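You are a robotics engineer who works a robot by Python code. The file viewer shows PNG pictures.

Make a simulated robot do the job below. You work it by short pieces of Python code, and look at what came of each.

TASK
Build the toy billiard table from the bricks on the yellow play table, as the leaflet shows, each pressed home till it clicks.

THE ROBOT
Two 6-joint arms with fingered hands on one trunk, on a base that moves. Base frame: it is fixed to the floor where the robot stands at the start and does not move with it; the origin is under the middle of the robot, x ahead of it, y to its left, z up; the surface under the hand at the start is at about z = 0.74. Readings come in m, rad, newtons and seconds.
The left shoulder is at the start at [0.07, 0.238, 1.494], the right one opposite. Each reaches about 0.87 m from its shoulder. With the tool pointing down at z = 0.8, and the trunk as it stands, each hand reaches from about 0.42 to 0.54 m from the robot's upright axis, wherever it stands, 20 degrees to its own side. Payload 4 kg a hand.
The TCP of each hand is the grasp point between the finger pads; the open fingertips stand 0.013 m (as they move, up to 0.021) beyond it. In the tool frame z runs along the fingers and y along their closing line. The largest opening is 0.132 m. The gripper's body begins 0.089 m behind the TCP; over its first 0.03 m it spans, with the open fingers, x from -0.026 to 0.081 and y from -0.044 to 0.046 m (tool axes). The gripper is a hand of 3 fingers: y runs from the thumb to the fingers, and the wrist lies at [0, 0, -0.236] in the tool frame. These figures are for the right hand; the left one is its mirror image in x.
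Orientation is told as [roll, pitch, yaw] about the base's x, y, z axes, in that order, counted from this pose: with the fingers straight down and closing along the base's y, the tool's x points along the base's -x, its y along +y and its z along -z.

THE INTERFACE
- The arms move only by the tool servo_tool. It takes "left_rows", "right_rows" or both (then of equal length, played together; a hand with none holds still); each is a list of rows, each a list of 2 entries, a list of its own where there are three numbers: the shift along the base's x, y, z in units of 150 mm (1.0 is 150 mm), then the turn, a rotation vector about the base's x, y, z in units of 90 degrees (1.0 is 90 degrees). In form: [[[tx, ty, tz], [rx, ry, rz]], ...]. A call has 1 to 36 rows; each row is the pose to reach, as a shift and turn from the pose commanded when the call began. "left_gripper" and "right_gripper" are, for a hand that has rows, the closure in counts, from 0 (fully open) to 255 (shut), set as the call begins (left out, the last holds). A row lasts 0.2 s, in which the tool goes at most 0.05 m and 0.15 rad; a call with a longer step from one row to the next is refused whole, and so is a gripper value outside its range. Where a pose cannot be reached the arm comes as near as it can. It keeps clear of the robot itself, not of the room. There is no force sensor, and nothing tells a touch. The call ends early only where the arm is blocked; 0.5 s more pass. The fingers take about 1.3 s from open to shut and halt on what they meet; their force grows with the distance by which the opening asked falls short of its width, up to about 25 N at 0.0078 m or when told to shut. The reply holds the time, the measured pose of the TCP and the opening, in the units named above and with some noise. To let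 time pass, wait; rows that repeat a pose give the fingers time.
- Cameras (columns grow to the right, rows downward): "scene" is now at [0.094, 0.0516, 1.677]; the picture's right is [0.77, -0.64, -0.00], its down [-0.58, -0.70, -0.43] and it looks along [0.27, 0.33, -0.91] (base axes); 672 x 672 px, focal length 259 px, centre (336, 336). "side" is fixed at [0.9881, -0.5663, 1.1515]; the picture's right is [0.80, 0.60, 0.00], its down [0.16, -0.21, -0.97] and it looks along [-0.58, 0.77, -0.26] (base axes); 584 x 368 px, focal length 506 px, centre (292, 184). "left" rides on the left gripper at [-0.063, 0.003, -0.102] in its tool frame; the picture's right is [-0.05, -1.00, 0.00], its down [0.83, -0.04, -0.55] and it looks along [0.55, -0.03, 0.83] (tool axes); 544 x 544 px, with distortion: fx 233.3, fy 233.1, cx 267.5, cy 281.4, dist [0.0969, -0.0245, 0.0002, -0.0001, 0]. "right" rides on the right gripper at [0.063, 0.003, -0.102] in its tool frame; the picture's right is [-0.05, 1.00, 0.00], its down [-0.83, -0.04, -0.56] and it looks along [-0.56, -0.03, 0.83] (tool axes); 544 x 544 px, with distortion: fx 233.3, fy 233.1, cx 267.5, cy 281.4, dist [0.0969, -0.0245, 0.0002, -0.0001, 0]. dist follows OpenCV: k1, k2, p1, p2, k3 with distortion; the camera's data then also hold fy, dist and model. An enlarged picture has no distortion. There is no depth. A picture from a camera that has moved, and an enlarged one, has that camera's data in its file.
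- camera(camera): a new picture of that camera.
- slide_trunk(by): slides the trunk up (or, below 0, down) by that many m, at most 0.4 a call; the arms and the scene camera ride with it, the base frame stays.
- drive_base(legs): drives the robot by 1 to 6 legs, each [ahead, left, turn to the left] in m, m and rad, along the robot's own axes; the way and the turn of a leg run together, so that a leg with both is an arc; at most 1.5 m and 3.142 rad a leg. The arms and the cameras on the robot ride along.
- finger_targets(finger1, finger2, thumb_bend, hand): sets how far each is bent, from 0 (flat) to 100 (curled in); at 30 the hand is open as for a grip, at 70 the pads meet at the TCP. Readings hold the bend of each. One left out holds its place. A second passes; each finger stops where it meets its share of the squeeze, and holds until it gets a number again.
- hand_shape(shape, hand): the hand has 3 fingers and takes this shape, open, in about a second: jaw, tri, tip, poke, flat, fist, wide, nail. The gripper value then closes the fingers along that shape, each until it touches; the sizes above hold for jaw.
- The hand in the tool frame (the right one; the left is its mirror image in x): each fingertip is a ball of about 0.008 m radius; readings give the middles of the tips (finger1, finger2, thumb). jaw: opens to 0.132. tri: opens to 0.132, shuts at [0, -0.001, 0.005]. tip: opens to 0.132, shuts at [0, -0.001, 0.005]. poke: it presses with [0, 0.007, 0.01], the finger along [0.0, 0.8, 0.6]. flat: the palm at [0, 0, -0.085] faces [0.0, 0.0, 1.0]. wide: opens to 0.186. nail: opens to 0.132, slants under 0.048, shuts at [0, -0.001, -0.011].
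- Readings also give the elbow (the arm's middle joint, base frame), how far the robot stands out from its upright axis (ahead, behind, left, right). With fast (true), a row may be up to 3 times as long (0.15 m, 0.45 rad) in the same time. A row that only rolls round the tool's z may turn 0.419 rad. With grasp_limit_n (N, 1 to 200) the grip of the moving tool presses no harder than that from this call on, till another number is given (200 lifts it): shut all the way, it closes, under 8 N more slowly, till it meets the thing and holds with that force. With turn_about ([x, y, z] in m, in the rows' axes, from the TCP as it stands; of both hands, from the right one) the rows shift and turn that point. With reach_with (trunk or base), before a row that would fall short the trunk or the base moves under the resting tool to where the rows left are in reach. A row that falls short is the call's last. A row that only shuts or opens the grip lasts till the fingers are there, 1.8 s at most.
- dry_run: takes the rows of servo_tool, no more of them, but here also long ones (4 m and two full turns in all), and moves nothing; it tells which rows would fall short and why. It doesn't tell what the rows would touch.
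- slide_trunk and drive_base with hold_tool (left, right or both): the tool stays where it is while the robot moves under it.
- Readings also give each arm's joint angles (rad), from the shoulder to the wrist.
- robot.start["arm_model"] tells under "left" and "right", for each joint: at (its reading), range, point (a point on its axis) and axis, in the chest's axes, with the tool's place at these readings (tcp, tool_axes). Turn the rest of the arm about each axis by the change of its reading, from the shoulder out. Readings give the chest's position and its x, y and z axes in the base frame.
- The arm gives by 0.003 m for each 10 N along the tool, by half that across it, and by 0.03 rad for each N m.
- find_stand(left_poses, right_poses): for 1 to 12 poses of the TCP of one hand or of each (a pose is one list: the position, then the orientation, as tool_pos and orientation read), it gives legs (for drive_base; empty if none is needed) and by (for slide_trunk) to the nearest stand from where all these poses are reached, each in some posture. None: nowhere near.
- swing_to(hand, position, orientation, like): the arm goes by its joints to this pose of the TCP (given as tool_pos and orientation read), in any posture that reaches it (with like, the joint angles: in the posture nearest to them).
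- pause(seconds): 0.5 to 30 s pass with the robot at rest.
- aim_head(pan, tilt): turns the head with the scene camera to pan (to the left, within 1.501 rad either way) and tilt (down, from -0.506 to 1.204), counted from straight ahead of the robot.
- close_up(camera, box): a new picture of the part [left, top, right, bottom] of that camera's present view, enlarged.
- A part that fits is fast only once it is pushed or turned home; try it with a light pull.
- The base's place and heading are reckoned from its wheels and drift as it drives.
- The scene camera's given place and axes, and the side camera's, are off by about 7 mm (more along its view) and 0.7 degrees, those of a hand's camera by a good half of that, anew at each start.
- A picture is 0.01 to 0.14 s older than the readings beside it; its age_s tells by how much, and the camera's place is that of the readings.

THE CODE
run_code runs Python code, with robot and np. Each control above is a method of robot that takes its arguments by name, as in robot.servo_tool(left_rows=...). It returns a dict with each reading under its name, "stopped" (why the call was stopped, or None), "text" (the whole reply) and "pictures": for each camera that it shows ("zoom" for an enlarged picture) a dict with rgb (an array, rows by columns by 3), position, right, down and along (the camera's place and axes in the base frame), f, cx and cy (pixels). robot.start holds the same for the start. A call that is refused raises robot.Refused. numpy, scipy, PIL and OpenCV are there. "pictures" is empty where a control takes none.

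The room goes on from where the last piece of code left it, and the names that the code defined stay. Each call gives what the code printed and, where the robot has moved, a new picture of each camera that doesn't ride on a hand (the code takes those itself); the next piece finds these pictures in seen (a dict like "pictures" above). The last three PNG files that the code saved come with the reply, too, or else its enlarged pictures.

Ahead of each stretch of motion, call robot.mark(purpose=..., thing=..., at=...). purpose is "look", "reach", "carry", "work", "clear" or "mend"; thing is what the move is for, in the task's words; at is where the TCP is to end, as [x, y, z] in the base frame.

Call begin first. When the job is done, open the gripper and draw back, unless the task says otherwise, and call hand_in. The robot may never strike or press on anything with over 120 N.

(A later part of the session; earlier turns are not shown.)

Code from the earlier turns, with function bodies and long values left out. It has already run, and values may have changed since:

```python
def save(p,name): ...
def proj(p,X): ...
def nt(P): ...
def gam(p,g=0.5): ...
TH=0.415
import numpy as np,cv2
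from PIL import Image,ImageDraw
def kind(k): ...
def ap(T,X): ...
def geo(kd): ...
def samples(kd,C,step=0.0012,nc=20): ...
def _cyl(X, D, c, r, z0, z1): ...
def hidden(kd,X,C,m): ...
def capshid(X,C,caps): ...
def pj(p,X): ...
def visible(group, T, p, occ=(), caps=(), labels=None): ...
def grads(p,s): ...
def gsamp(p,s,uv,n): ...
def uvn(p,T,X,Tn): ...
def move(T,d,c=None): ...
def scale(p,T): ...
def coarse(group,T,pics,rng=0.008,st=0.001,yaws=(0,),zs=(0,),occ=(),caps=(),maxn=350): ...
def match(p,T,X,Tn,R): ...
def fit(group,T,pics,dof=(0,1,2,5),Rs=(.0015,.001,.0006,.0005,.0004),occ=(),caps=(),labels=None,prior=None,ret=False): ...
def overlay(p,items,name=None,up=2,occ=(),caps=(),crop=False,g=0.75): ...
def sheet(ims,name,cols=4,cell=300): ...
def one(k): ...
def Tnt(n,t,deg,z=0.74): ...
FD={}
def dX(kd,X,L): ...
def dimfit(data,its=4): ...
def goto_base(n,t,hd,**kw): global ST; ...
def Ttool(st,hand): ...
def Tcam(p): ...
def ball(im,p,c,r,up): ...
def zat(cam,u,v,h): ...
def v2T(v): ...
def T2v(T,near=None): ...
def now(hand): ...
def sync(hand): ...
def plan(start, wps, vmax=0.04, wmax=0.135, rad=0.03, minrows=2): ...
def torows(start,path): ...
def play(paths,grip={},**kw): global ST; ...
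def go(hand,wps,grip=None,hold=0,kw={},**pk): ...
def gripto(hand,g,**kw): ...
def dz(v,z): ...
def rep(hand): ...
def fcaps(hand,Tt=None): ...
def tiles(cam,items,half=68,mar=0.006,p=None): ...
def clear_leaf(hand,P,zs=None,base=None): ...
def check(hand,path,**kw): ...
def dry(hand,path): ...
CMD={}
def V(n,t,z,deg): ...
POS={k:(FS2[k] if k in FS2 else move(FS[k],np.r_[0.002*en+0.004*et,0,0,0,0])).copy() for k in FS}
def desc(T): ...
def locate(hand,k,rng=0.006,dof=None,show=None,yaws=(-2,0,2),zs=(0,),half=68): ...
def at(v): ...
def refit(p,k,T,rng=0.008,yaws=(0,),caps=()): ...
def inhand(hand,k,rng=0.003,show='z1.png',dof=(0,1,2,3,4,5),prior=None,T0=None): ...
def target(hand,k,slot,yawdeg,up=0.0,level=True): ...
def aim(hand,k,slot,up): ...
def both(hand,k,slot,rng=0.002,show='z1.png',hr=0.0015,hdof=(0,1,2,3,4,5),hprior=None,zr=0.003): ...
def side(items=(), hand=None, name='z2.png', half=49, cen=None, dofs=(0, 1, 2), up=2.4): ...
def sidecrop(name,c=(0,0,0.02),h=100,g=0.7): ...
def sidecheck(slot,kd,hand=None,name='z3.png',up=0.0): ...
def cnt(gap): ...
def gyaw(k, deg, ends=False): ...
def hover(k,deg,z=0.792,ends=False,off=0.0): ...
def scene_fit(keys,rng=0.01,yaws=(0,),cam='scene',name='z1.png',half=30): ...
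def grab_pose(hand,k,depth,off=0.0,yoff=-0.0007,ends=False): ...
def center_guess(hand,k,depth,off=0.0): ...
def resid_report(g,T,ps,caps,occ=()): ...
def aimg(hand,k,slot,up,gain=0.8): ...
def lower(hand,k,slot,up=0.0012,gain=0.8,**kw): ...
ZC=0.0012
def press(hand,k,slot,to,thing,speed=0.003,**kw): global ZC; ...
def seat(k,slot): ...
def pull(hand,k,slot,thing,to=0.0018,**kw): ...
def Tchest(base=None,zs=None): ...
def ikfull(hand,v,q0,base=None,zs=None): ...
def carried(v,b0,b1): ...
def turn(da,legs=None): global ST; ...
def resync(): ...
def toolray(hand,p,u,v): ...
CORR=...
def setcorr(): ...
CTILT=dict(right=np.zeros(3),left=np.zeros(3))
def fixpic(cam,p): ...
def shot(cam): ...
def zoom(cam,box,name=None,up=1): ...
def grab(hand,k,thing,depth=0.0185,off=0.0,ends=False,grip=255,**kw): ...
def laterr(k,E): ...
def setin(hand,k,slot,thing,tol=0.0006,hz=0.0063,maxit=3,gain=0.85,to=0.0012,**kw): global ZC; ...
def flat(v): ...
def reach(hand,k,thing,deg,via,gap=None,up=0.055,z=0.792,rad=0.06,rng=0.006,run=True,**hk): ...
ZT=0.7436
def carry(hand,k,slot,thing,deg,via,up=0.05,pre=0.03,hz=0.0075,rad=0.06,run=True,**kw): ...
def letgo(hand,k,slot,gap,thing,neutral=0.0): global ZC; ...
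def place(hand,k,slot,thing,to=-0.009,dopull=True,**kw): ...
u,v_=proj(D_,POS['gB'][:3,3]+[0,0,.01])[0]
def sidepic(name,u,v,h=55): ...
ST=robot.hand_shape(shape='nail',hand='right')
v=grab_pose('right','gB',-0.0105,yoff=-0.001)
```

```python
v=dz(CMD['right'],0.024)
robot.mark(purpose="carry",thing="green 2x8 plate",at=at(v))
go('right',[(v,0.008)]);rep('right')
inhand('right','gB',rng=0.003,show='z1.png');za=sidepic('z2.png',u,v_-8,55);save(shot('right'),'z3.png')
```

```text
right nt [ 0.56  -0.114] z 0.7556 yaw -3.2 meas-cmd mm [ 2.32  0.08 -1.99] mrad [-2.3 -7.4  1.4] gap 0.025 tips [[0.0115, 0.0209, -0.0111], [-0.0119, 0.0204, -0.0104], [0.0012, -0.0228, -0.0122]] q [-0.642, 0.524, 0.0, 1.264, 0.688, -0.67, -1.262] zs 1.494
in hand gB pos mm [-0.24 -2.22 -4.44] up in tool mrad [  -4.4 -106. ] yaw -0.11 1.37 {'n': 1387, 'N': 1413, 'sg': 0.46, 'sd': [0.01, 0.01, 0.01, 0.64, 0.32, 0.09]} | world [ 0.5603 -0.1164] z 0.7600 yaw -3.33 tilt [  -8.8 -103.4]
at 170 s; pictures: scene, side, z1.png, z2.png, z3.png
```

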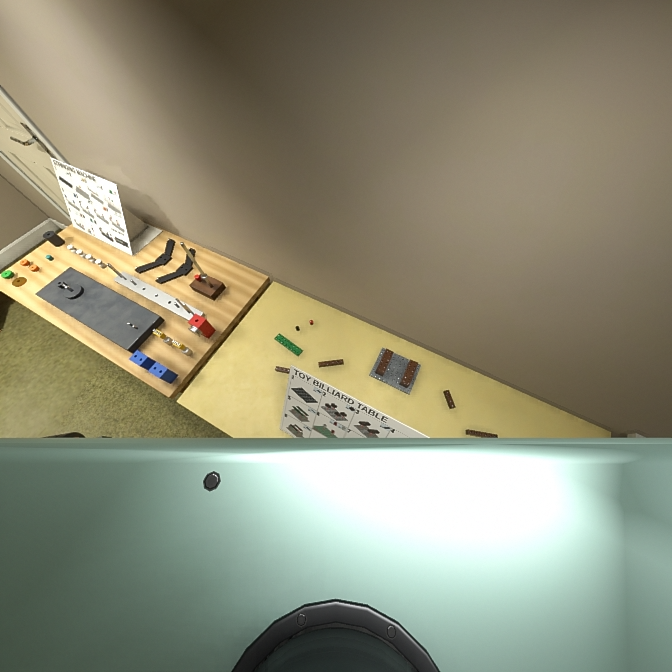

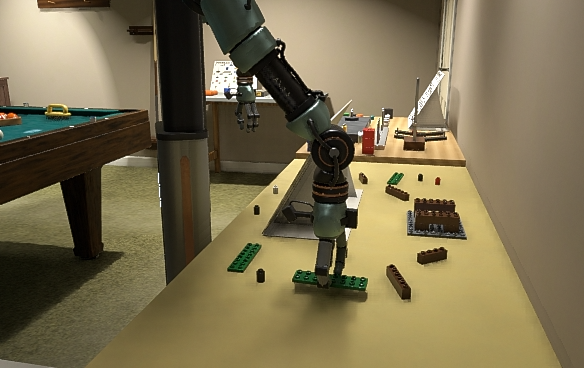

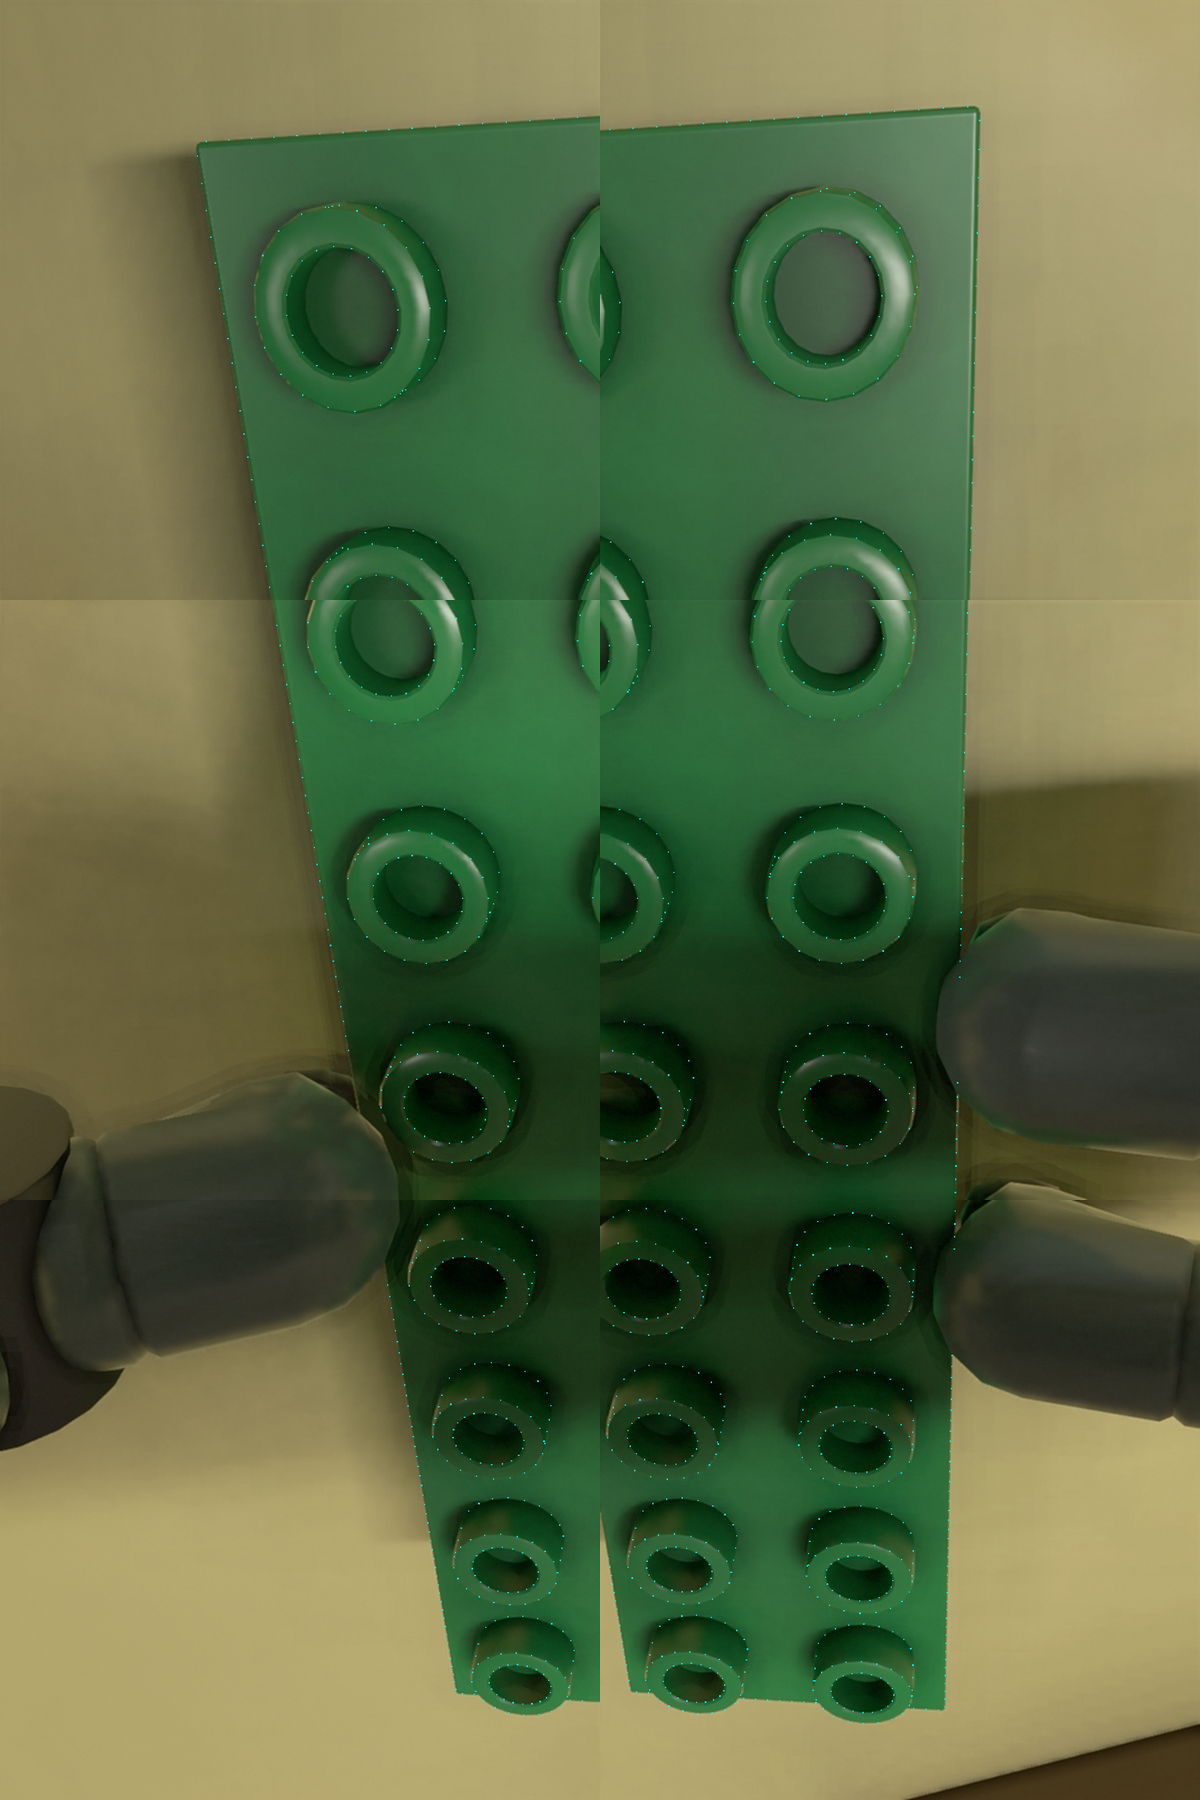

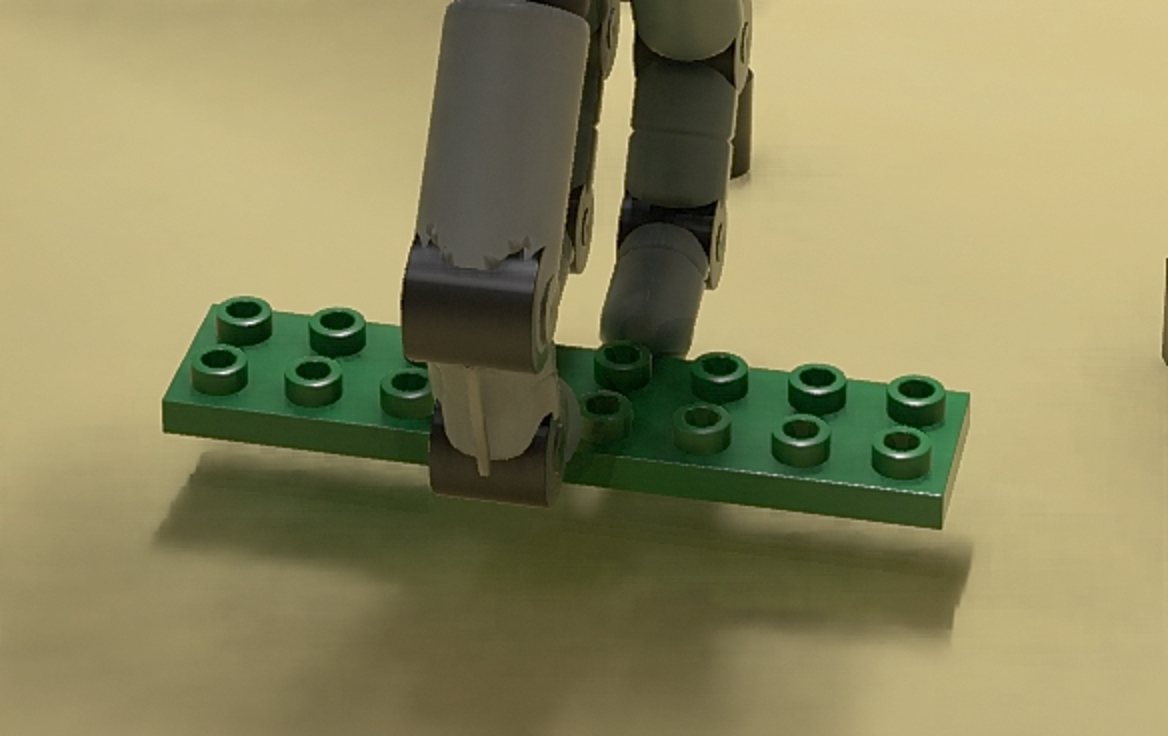

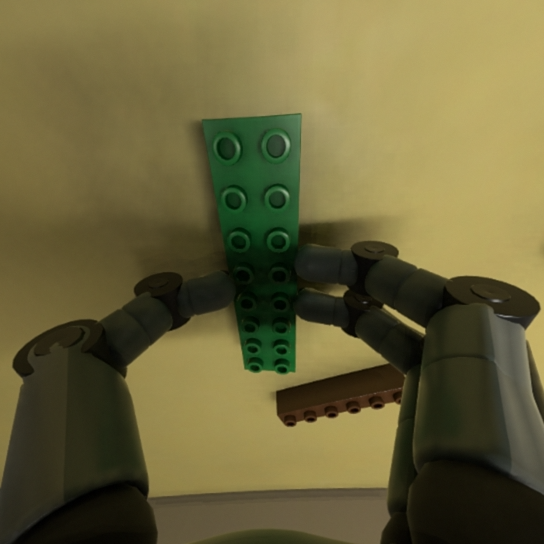

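```python
import inspect
names=[n for n,v in list(globals().items()) if inspect.isfunction(v)]
for k in POS: print(k,desc(POS[k]))
print(ZC,CTILT)
```

```text
b22a [ 0.3768 -0.1398] z 0.7422 yaw 76.25 tilt [0. 0.]
gA [ 0.3724 -0.0174] z 0.7428 yaw 90.44 tilt [0. 0.]
b26a [ 0.4432 -0.0087] z 0.7419 yaw 75.98 tilt [0. 0.]
k1 [ 0.4309 -0.1065] z 0.7428 yaw 0.00 tilt [0. 0.]
gB [ 0.5605 -0.1145] z 0.7437 yaw -3.47 tilt [0. 0.]
k2 [0.5658 0.0292] z 0.7400 yaw 0.00 tilt [0. 0.]
b16a [ 0.6754 -0.0747] z 0.7431 yaw 108.16 tilt [0. 0.]
b14a [0.7394 0.056 ] z 0.7428 yaw 38.99 tilt [0. 0.]
b22b [0.788  0.0223] z 0.7426 yaw -13.00 tilt [0. 0.]
plate [0.7526 0.2656] z 0.7454 yaw 90.66 tilt [ 3.5 31. ]
b22c [0.7881 0.3861] z 0.7437 yaw 22.78 tilt [0. 0.]
b26b [0.7708 0.4982] z 0.7444 yaw 142.12 tilt [0. 0.]
b16b [0.6597 0.4957] z 0.7434 yaw 126.43 tilt [0. 0.]
red [0.7762 0.6552] z 0.7425 yaw 0.00 tilt [0. 0.]
k3 [0.7244 0.6901] z 0.7425 yaw 0.00 tilt [0. 0.]
gC [0.6481 0.6845] z 0.7428 yaw 81.87 tilt [0. 0.]
b14b [0.5488 0.6377] z 0.7423 yaw 107.28 tilt [0. 0.]
b22d [0.5222 0.727 ] z 0.7429 yaw 64.10 tilt [0. 0.]
k4 [0.3171 0.2537] z 0.7400 yaw 0.00 tilt [0. 0.]
white [0.317 0.445] z 0.7400 yaw 0.00 tilt [0. 0.]
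0 {'right': array([0., 0., 0.]), 'left': array([0., 0., 0.])}
at 170 s; pictures: none, as the robot has not moved
```

```python
S=shot('scene');gam(S,.8).resize((1100,1100),Image.BICUBIC).save('z1.png')
p=shot('right');gam(p,.8).resize((1088,1088),Image.BICUBIC).save('z2.png')
D=shot('side');gam(D,.8).resize((1168,736),Image.BICUBIC).save('z3.png')
rep('right');print(ST['text'])
```

```text
right nt [ 0.56  -0.114] z 0.7556 yaw -3.2 meas-cmd mm [ 2.32  0.08 -1.99] mrad [-2.3 -7.4  1.4] gap 0.025 tips [[0.0115, 0.0209, -0.0111], [-0.0119, 0.0204, -0.0104], [0.0012, -0.0228, -0.0122]] q [-0.642, 0.524, 0.0, 1.264, 0.688, -0.67, -1.262] zs 1.494
time_s: 169.8
left_tool_pos: [-0.2212, 0.7965, 0.8697]
left_orientation: [0.003, 0.004, -1.898]
left_finger_gap: 0.0468
left_shape: jaw
left_bend: [55.0, 56.0, 56.0]
left_fingertips: [[-0.0115, 0.0324, 0.0058], [0.0125, 0.0312, 0.0047], [0.0005, -0.0336, 0.0034]]
left_joint angles: [-0.836, 1.023, 0.0, 1.449, 1.154, -0.672, -1.405]
left_elbow: [-0.2905, 0.6175, 1.3581]
right_tool_pos: [0.5595, 0.12, 0.7568]
right_orientation: [-0.005, -0.007, 0.357]
right_finger_gap: 0.025
right_shape: nail
right_bend: [68.0, 68.0, 50.0]
right_fingertips: [[0.0115, 0.0209, -0.0111], [-0.0119, 0.0204, -0.0104], [0.0012, -0.0228, -0.0122]]
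right_joint angles: [-0.642, 0.524, 0.0, 1.264, 0.688, -0.67, -1.262]
right_elbow: [0.4037, 0.0243, 1.2556]
right joints allow a turn about the tool's z of: [4.189, -1.745]
trunk travel left (down, up): [-0.94, 0.0]
robot x, y, heading: [0.1351, 0.3332, 0.906]
stands out: [0.267, 0.259, 0.639, 0.53]
chest position: [0.1359, 0.3274, 1.494]
chest axes: [[0.6177, 0.7864, 0.0001], [-0.7864, 0.6177, -0.0003], [-0.0002, 0.0001, 1.0]]
head pan, tilt: [-0.002, 1.1]
at 170 s; pictures: z1.png, z2.png, z3.png
```

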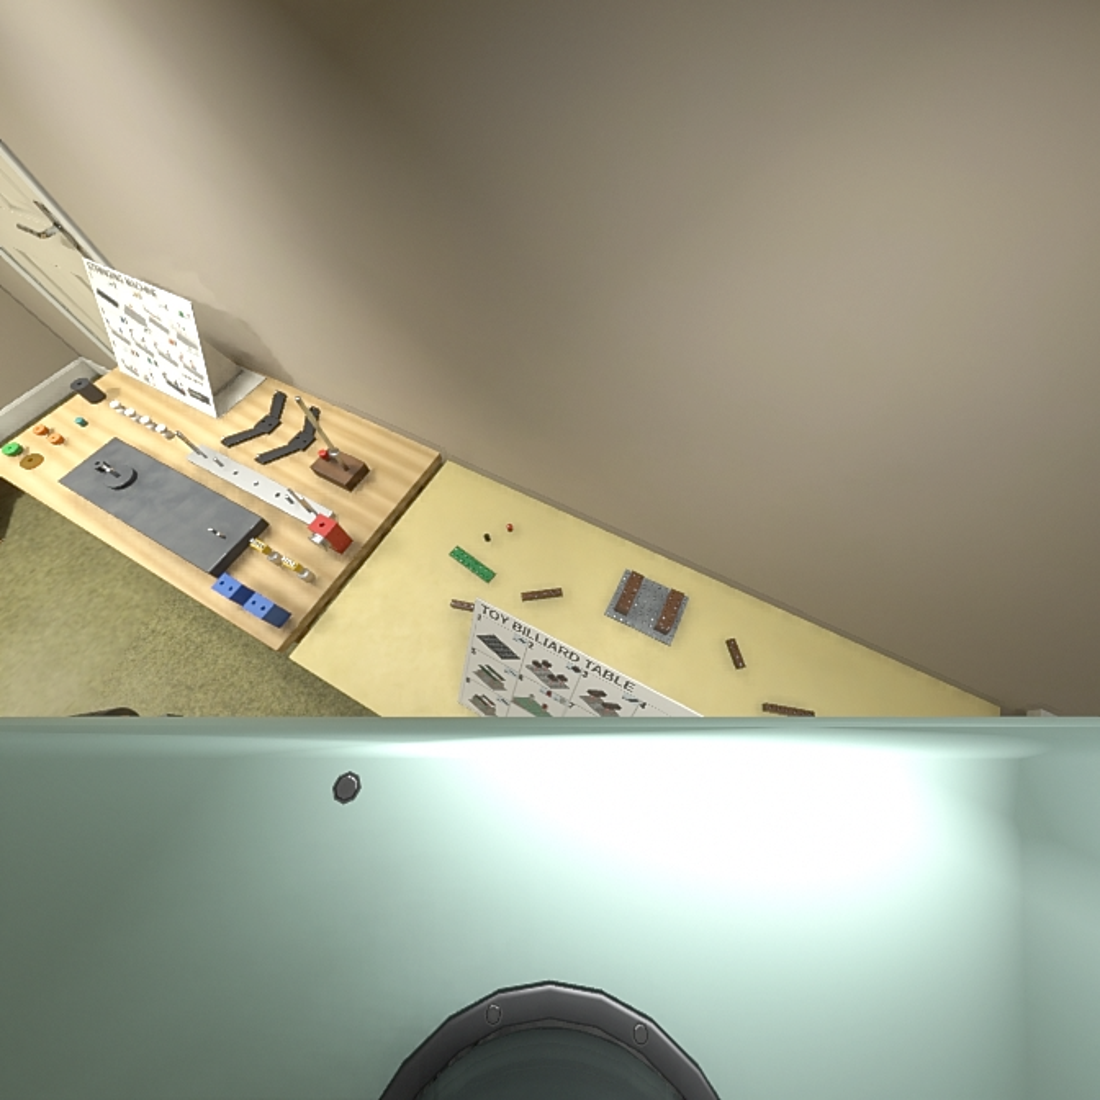

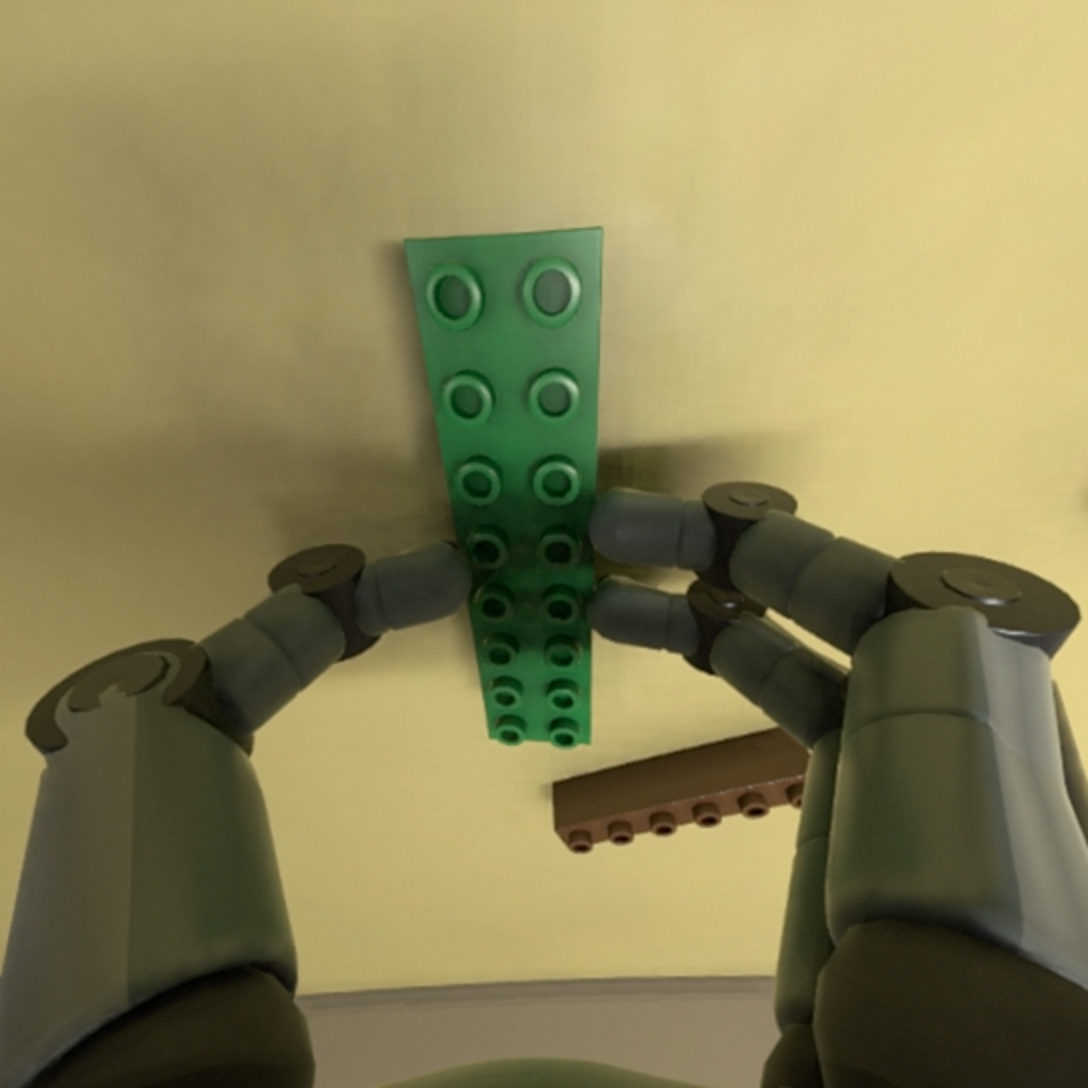

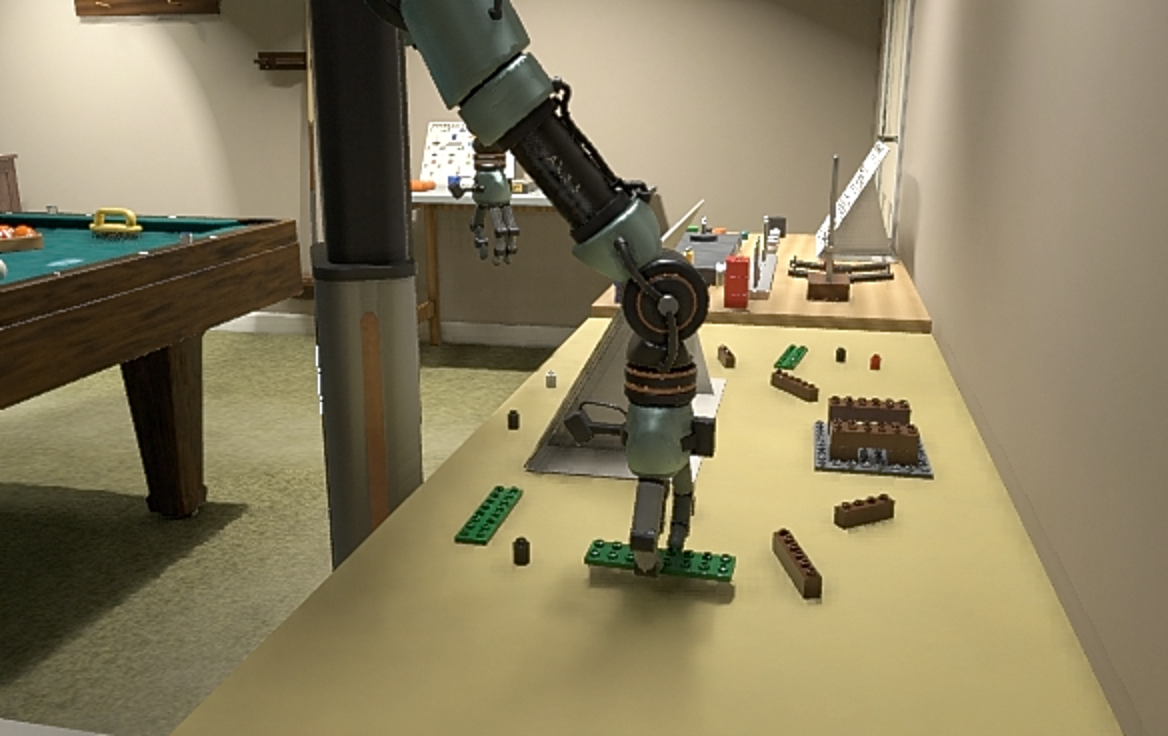

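```python
via=[V(0.67,0.02,0.835,40)]
p=carry('right','gB','gM','green 2x8 plate',90,via,up=0.055,pre=0.025,hz=0.009,run=False)
print([(nt(v).round(3).tolist(),round(v[2],3),round(np.degrees(v[5]-TH))) for v in p]); print(p[-1]); dry('right',p)
```

```text
check right rows 18 ik err 0.000 arm clr 0.064 hand clr 0.092 qmin [-0.8  -0.04  0.91] qmax [0.22 0.65 1.6 ]
[([0.558, -0.113], np.float64(0.767), -3), ([0.558, -0.113], np.float64(0.787), -3), ([0.566, -0.104], np.float64(0.812), 0), ([0.585, -0.081], np.float64(0.818), 7), ([0.605, -0.057], np.float64(0.822), 15), ([0.625, -0.034], np.float64(0.826), 22), ([0.644, -0.01], np.float64(0.83), 30), ([0.662, 0.017], np.float64(0.832), 38), ([0.677, 0.047], np.float64(0.832), 45), ([0.69, 0.082], np.float64(0.831), 53), ([0.702, 0.118], np.float64(0.828), 60), ([0.714, 0.155], np.float64(0.826), 68), ([0.726, 0.191], np.float64(0.823), 75), ([0.739, 0.228], np.float64(0.82), 83), ([0.75, 0.261], np.float64(0.816), 90), ([0.751, 0.265], np.float64(0.805), 91), ([0.751, 0.265], np.float64(0.797), 91), ([0.751, 0.265], np.float64(0.793), 91)]
[ 0.58036069  0.54537724  0.79275025 -0.1061918  -0.00435624  1.99971143]
every row is in reach
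right fingertips at the last pose, as now bent (base frame): [[0.568, 0.525, 0.801], [0.558, 0.547, 0.801], [0.602, 0.554, 0.807]]
at 170 s; pictures: scene, side
```

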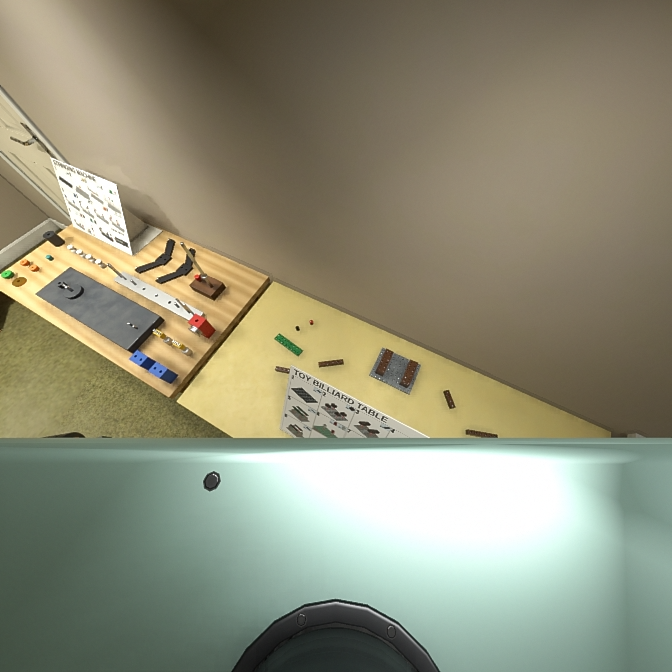

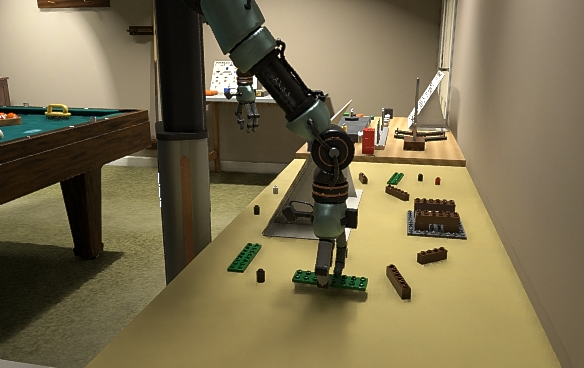

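```python
E=carry('right','gB','gM','green 2x8 plate',90,via,up=0.055,pre=0.025,hz=0.009,rng=0.006)
rep('right');save(shot('right'),'z2.png')
```

```text
check right rows 18 ik err 0.000 arm clr 0.064 hand clr 0.092 qmin [-0.8  -0.04  0.91] qmax [0.22 0.65 1.6 ]
plate [0.7559 0.2647] z 0.7437 yaw 90.69 tilt [0.8 1.7] moved [3.35 0.49 0.14] 1706 1794 0.53 | held [-0.19 -0.33 -3.61] slip [0.05 1.89 0.83] 252 734 1.44 [0.12, 0.06, 0.12, 4.94, 11.95, 1.39]
  >>> part in slot frame: xyz mm [0.3  2.69 6.71] yaw 0.02 tilt mrad [-18.3  -0.6]  tool meas-cmd [ 2.39  0.53 -1.13 -1.92 -0.4   2.74]
right nt [0.753 0.265] z 0.7916 yaw 91.0 meas-cmd mm [ 2.39  0.53 -1.13] mrad [-1.9 -0.4  2.7] gap 0.0 tips [[0.0125, 0.0032, -0.012], [-0.0116, 0.0027, -0.0105], [0.0002, -0.0071, -0.0128]] q [0.147, -0.058, 0.0, 1.005, -0.119, -1.056, -2.608] zs 1.4945
at 174 s; pictures: scene, side, z1.png, z2.png
```

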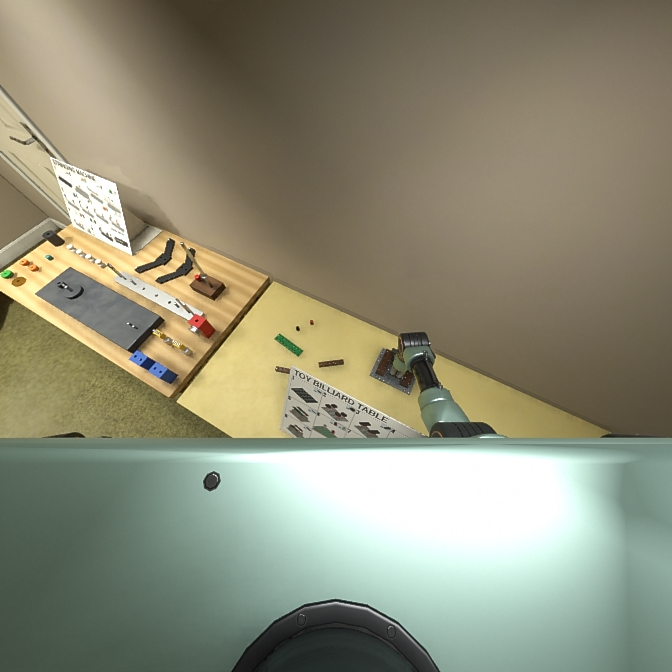

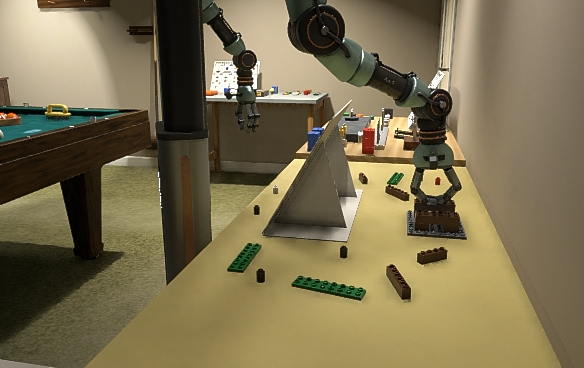

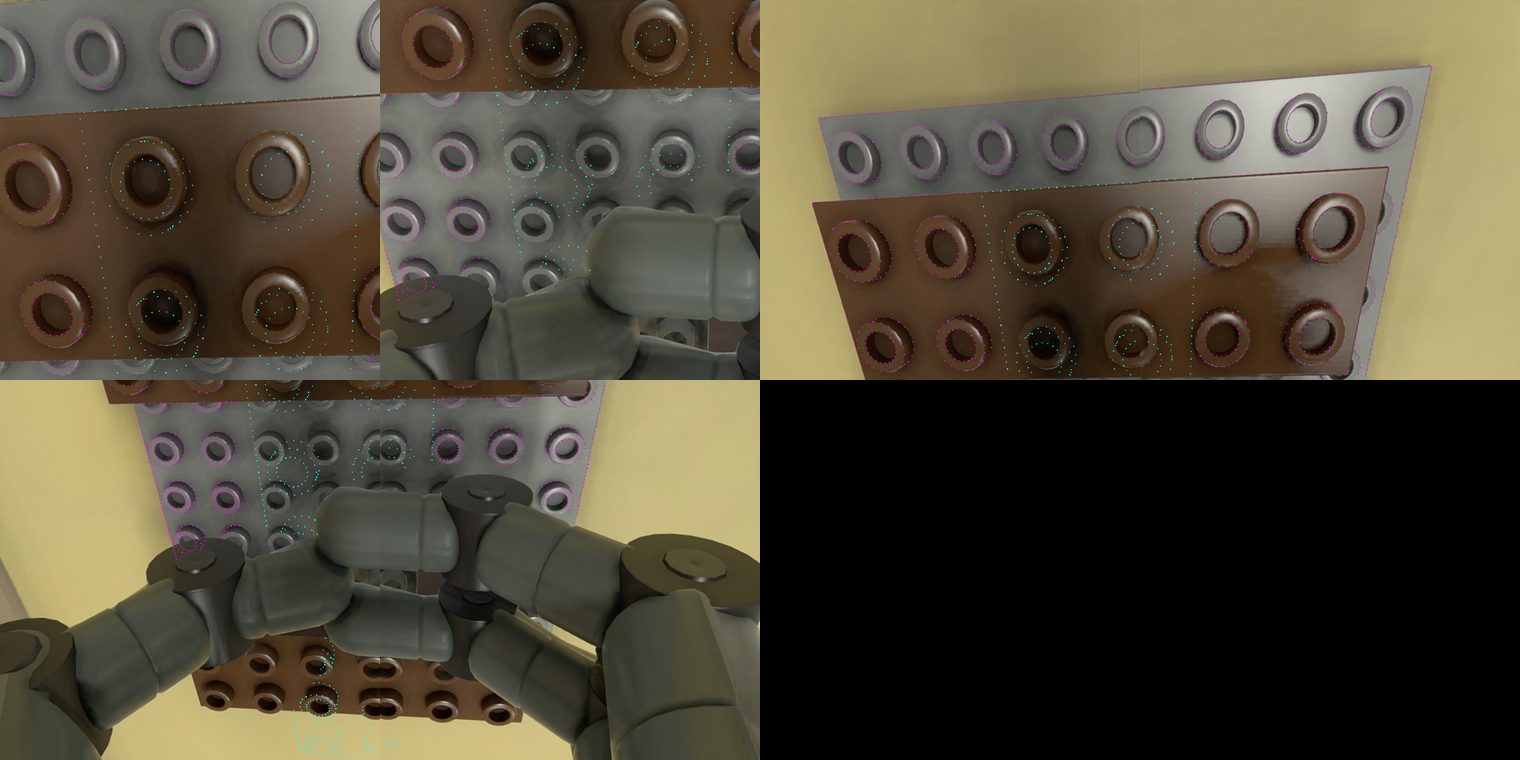

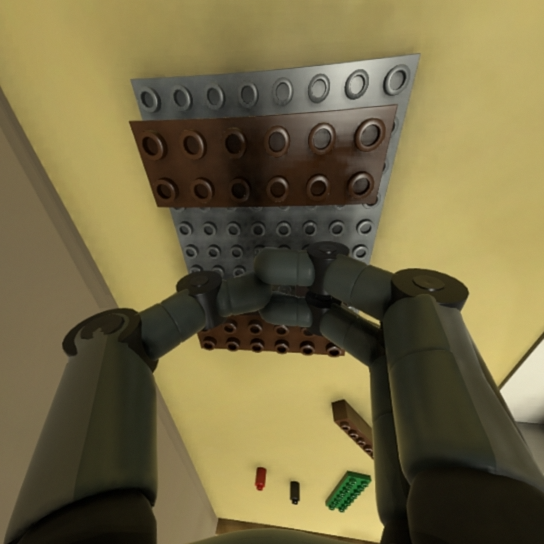

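```python
D=shot('side');Tt=now('right');u,v=proj(D,ap(Tt,[0,0,-0.02]))[0];print(u,v)
za=sidepic('z1.png',u,v,49)
T=POS['gB'];u,v=proj(D,T[:3,3])[0];zb=sidepic('z2.png',u,v,80)
# finger close-up from the hand camera
p=shot('right');u,v=proj(p,ap(Tt,[0,0,-0.012]))[0];zc=zat('right',u,v,60);gam(zc,.6).resize((1000,1000),Image.BICUBIC).save('z3.png')
```

```text
437.2497900481614 197.9747533079285
at 174 s; pictures: z1.png, z2.png, z3.png
```

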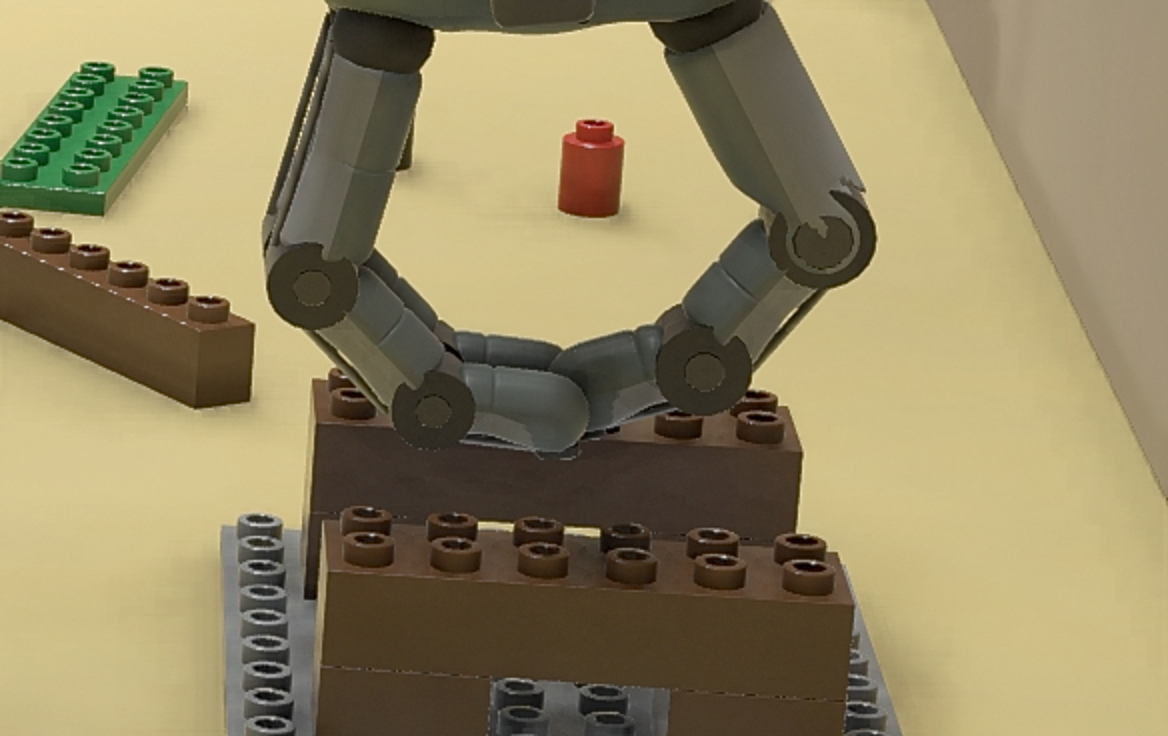

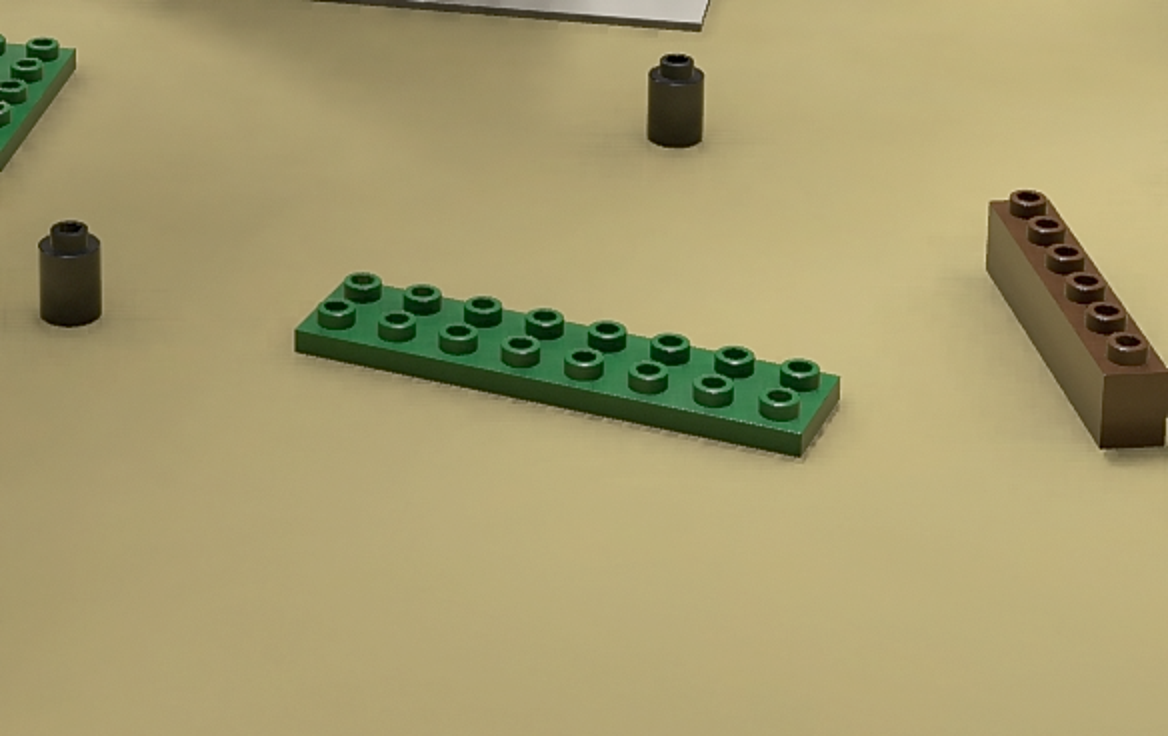

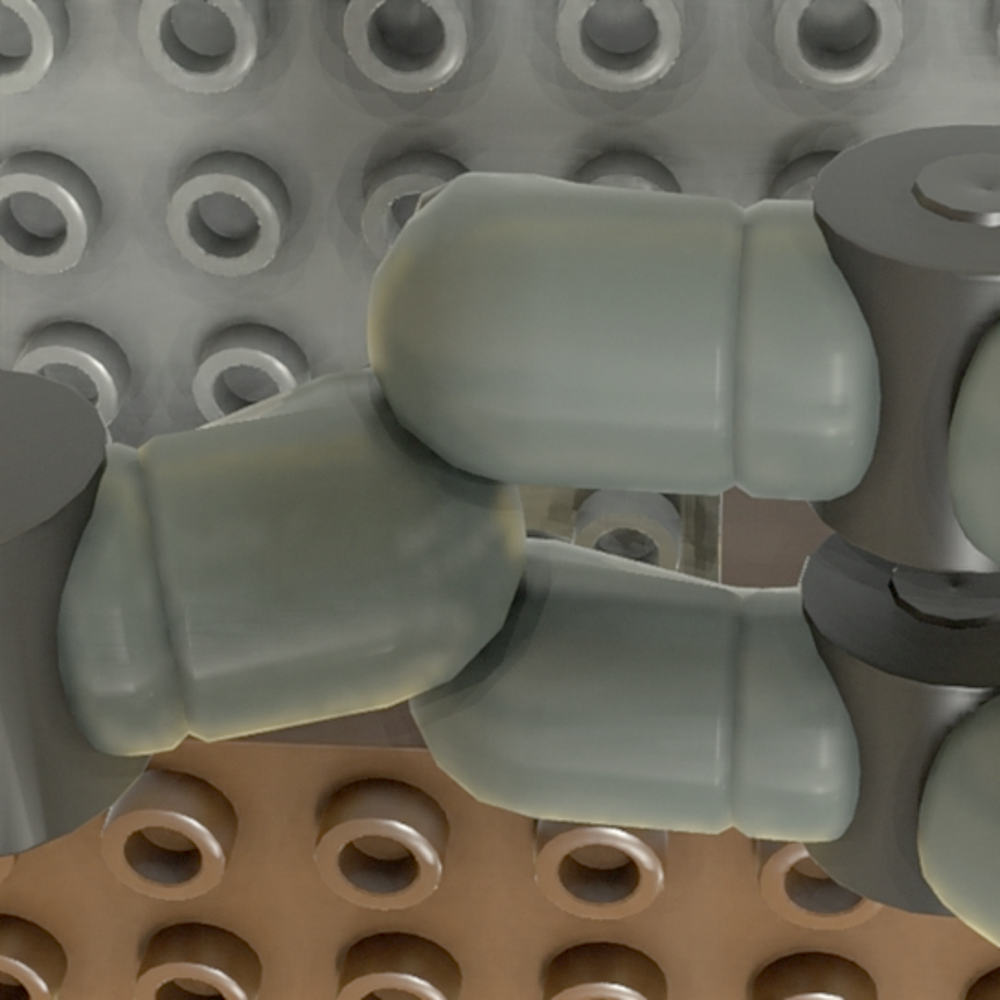

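```python
def side_fit(k,T0,rng=0.012,yaws=(0,),half=70,name=None):
    D=shot('side');u,v=proj(D,T0[:3,3])[0];p=zat('side',u,v,half);g=one(k);rd=kind(k)=='r'
    T,s=coarse(g,T0,[p],rng=rng,st=max(.001,rng/12),yaws=np.radians(yaws),maxn=250)
    T,i=fit(g,T,[p],dof=(0,1) if rd else (0,1,5),Rs=(.002,.0015,.001,.0008,.0006));print('side',k,desc(T),round(s,2),i['n'],i['N'],i['sg'])
    if name:overlay(p,[(g,T)],name,up=2)
    return T
print({k:desc(v) for k,v in FD.items() if k in('gB','b16a','gA','k1','k2')})
Tb16=side_fit('b16a',FD['b16a'],rng=0.004)
Tg=side_fit('gB',FD['gB'],rng=0.016,yaws=np.arange(-16,10,2),name='z1.png')
print('offset hand-side from b16a',nt(POS['b16a'][:3,3]-Tb16[:3,3]))
```

```text
{'gA': '[ 0.371 -0.018] z 0.7400 yaw 90.70 tilt [0. 0.]', 'gB': '[ 0.559  -0.1158] z 0.7400 yaw 0.08 tilt [0. 0.]', 'b16a': '[ 0.674  -0.0733] z 0.7400 yaw 108.51 tilt [0. 0.]', 'k1': '[ 0.4299 -0.1072] z 0.7400 yaw 0.00 tilt [0. 0.]', 'k2': '[0.5625 0.0369] z 0.7400 yaw 0.00 tilt [0. 0.]'}
side b16a [ 0.6738 -0.0729] z 0.7400 yaw 108.61 tilt [0. 0.] 3.55 596 630 0.35
side gB [ 0.5551 -0.1126] z 0.7400 yaw -11.48 tilt [0. 0.] 3.13 1141 1219 0.69
offset hand-side from b16a [ 0.002 -0.002]
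at 174 s; pictures: z1.png
```

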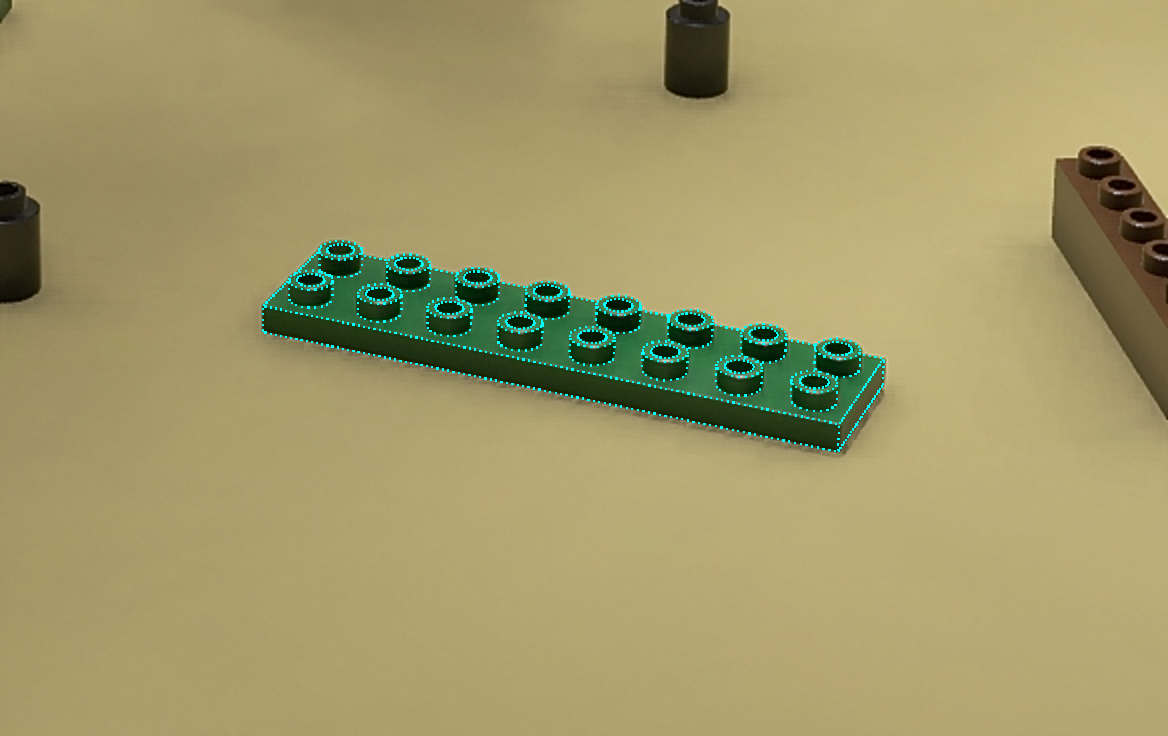

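```python
POS['gB']=Tnt(0.5566,-0.1125,-11.7,ZT)
c=CMD['right'].copy();v=hover('gB',0,0.795)
p=plan(c,[(dz(c,0.035),0.025),V(0.67,0.03,0.83,38),(v,0.035)],rad=0.05);check('right',p)
robot.mark(purpose="mend",thing="green 2x8 plate",at=at(dz(v,-0.043)))
play({'right':p},grasp_limit_n=8)
ST=robot.hand_shape(shape='jaw',hand='right');rep('right')
locate('right','gB',0.005,show='z1.png',zs=(-.002,0,.002),dof=(0,1,2,3,4,5));save(shot('right'),'z2.png')
```

```text
check right rows 16 ik err 0.000 arm clr 0.066 hand clr 0.089 qmin [-0.77 -0.04  0.98] qmax [0.2  0.61 1.57]
right nt [ 0.558 -0.113] z 0.7933 yaw -11.7 meas-cmd mm [ 1.97  0.1  -1.75] mrad [-3.5 -2.2  0.4] gap 0.1248 tips [[0.0115, 0.0713, 0.0059], [-0.0124, 0.0711, 0.0059], [0.0001, -0.073, 0.0047]] q [-0.763, 0.611, 0.0, 1.459, 0.674, -0.721, -0.967] zs 1.4937
gB [ 0.5559 -0.1125] z 0.7426 yaw -11.98 tilt [3.7 0.8] moved [-0.6 -0.3 -1. ] 2.68 {'n': 1079, 'N': 1121, 'sg': 0.55, 'sd': [0.02, 0.02, 0.04, 1.92, 0.82, 0.2]}
at 179 s; pictures: scene, side, z1.png, z2.png
```

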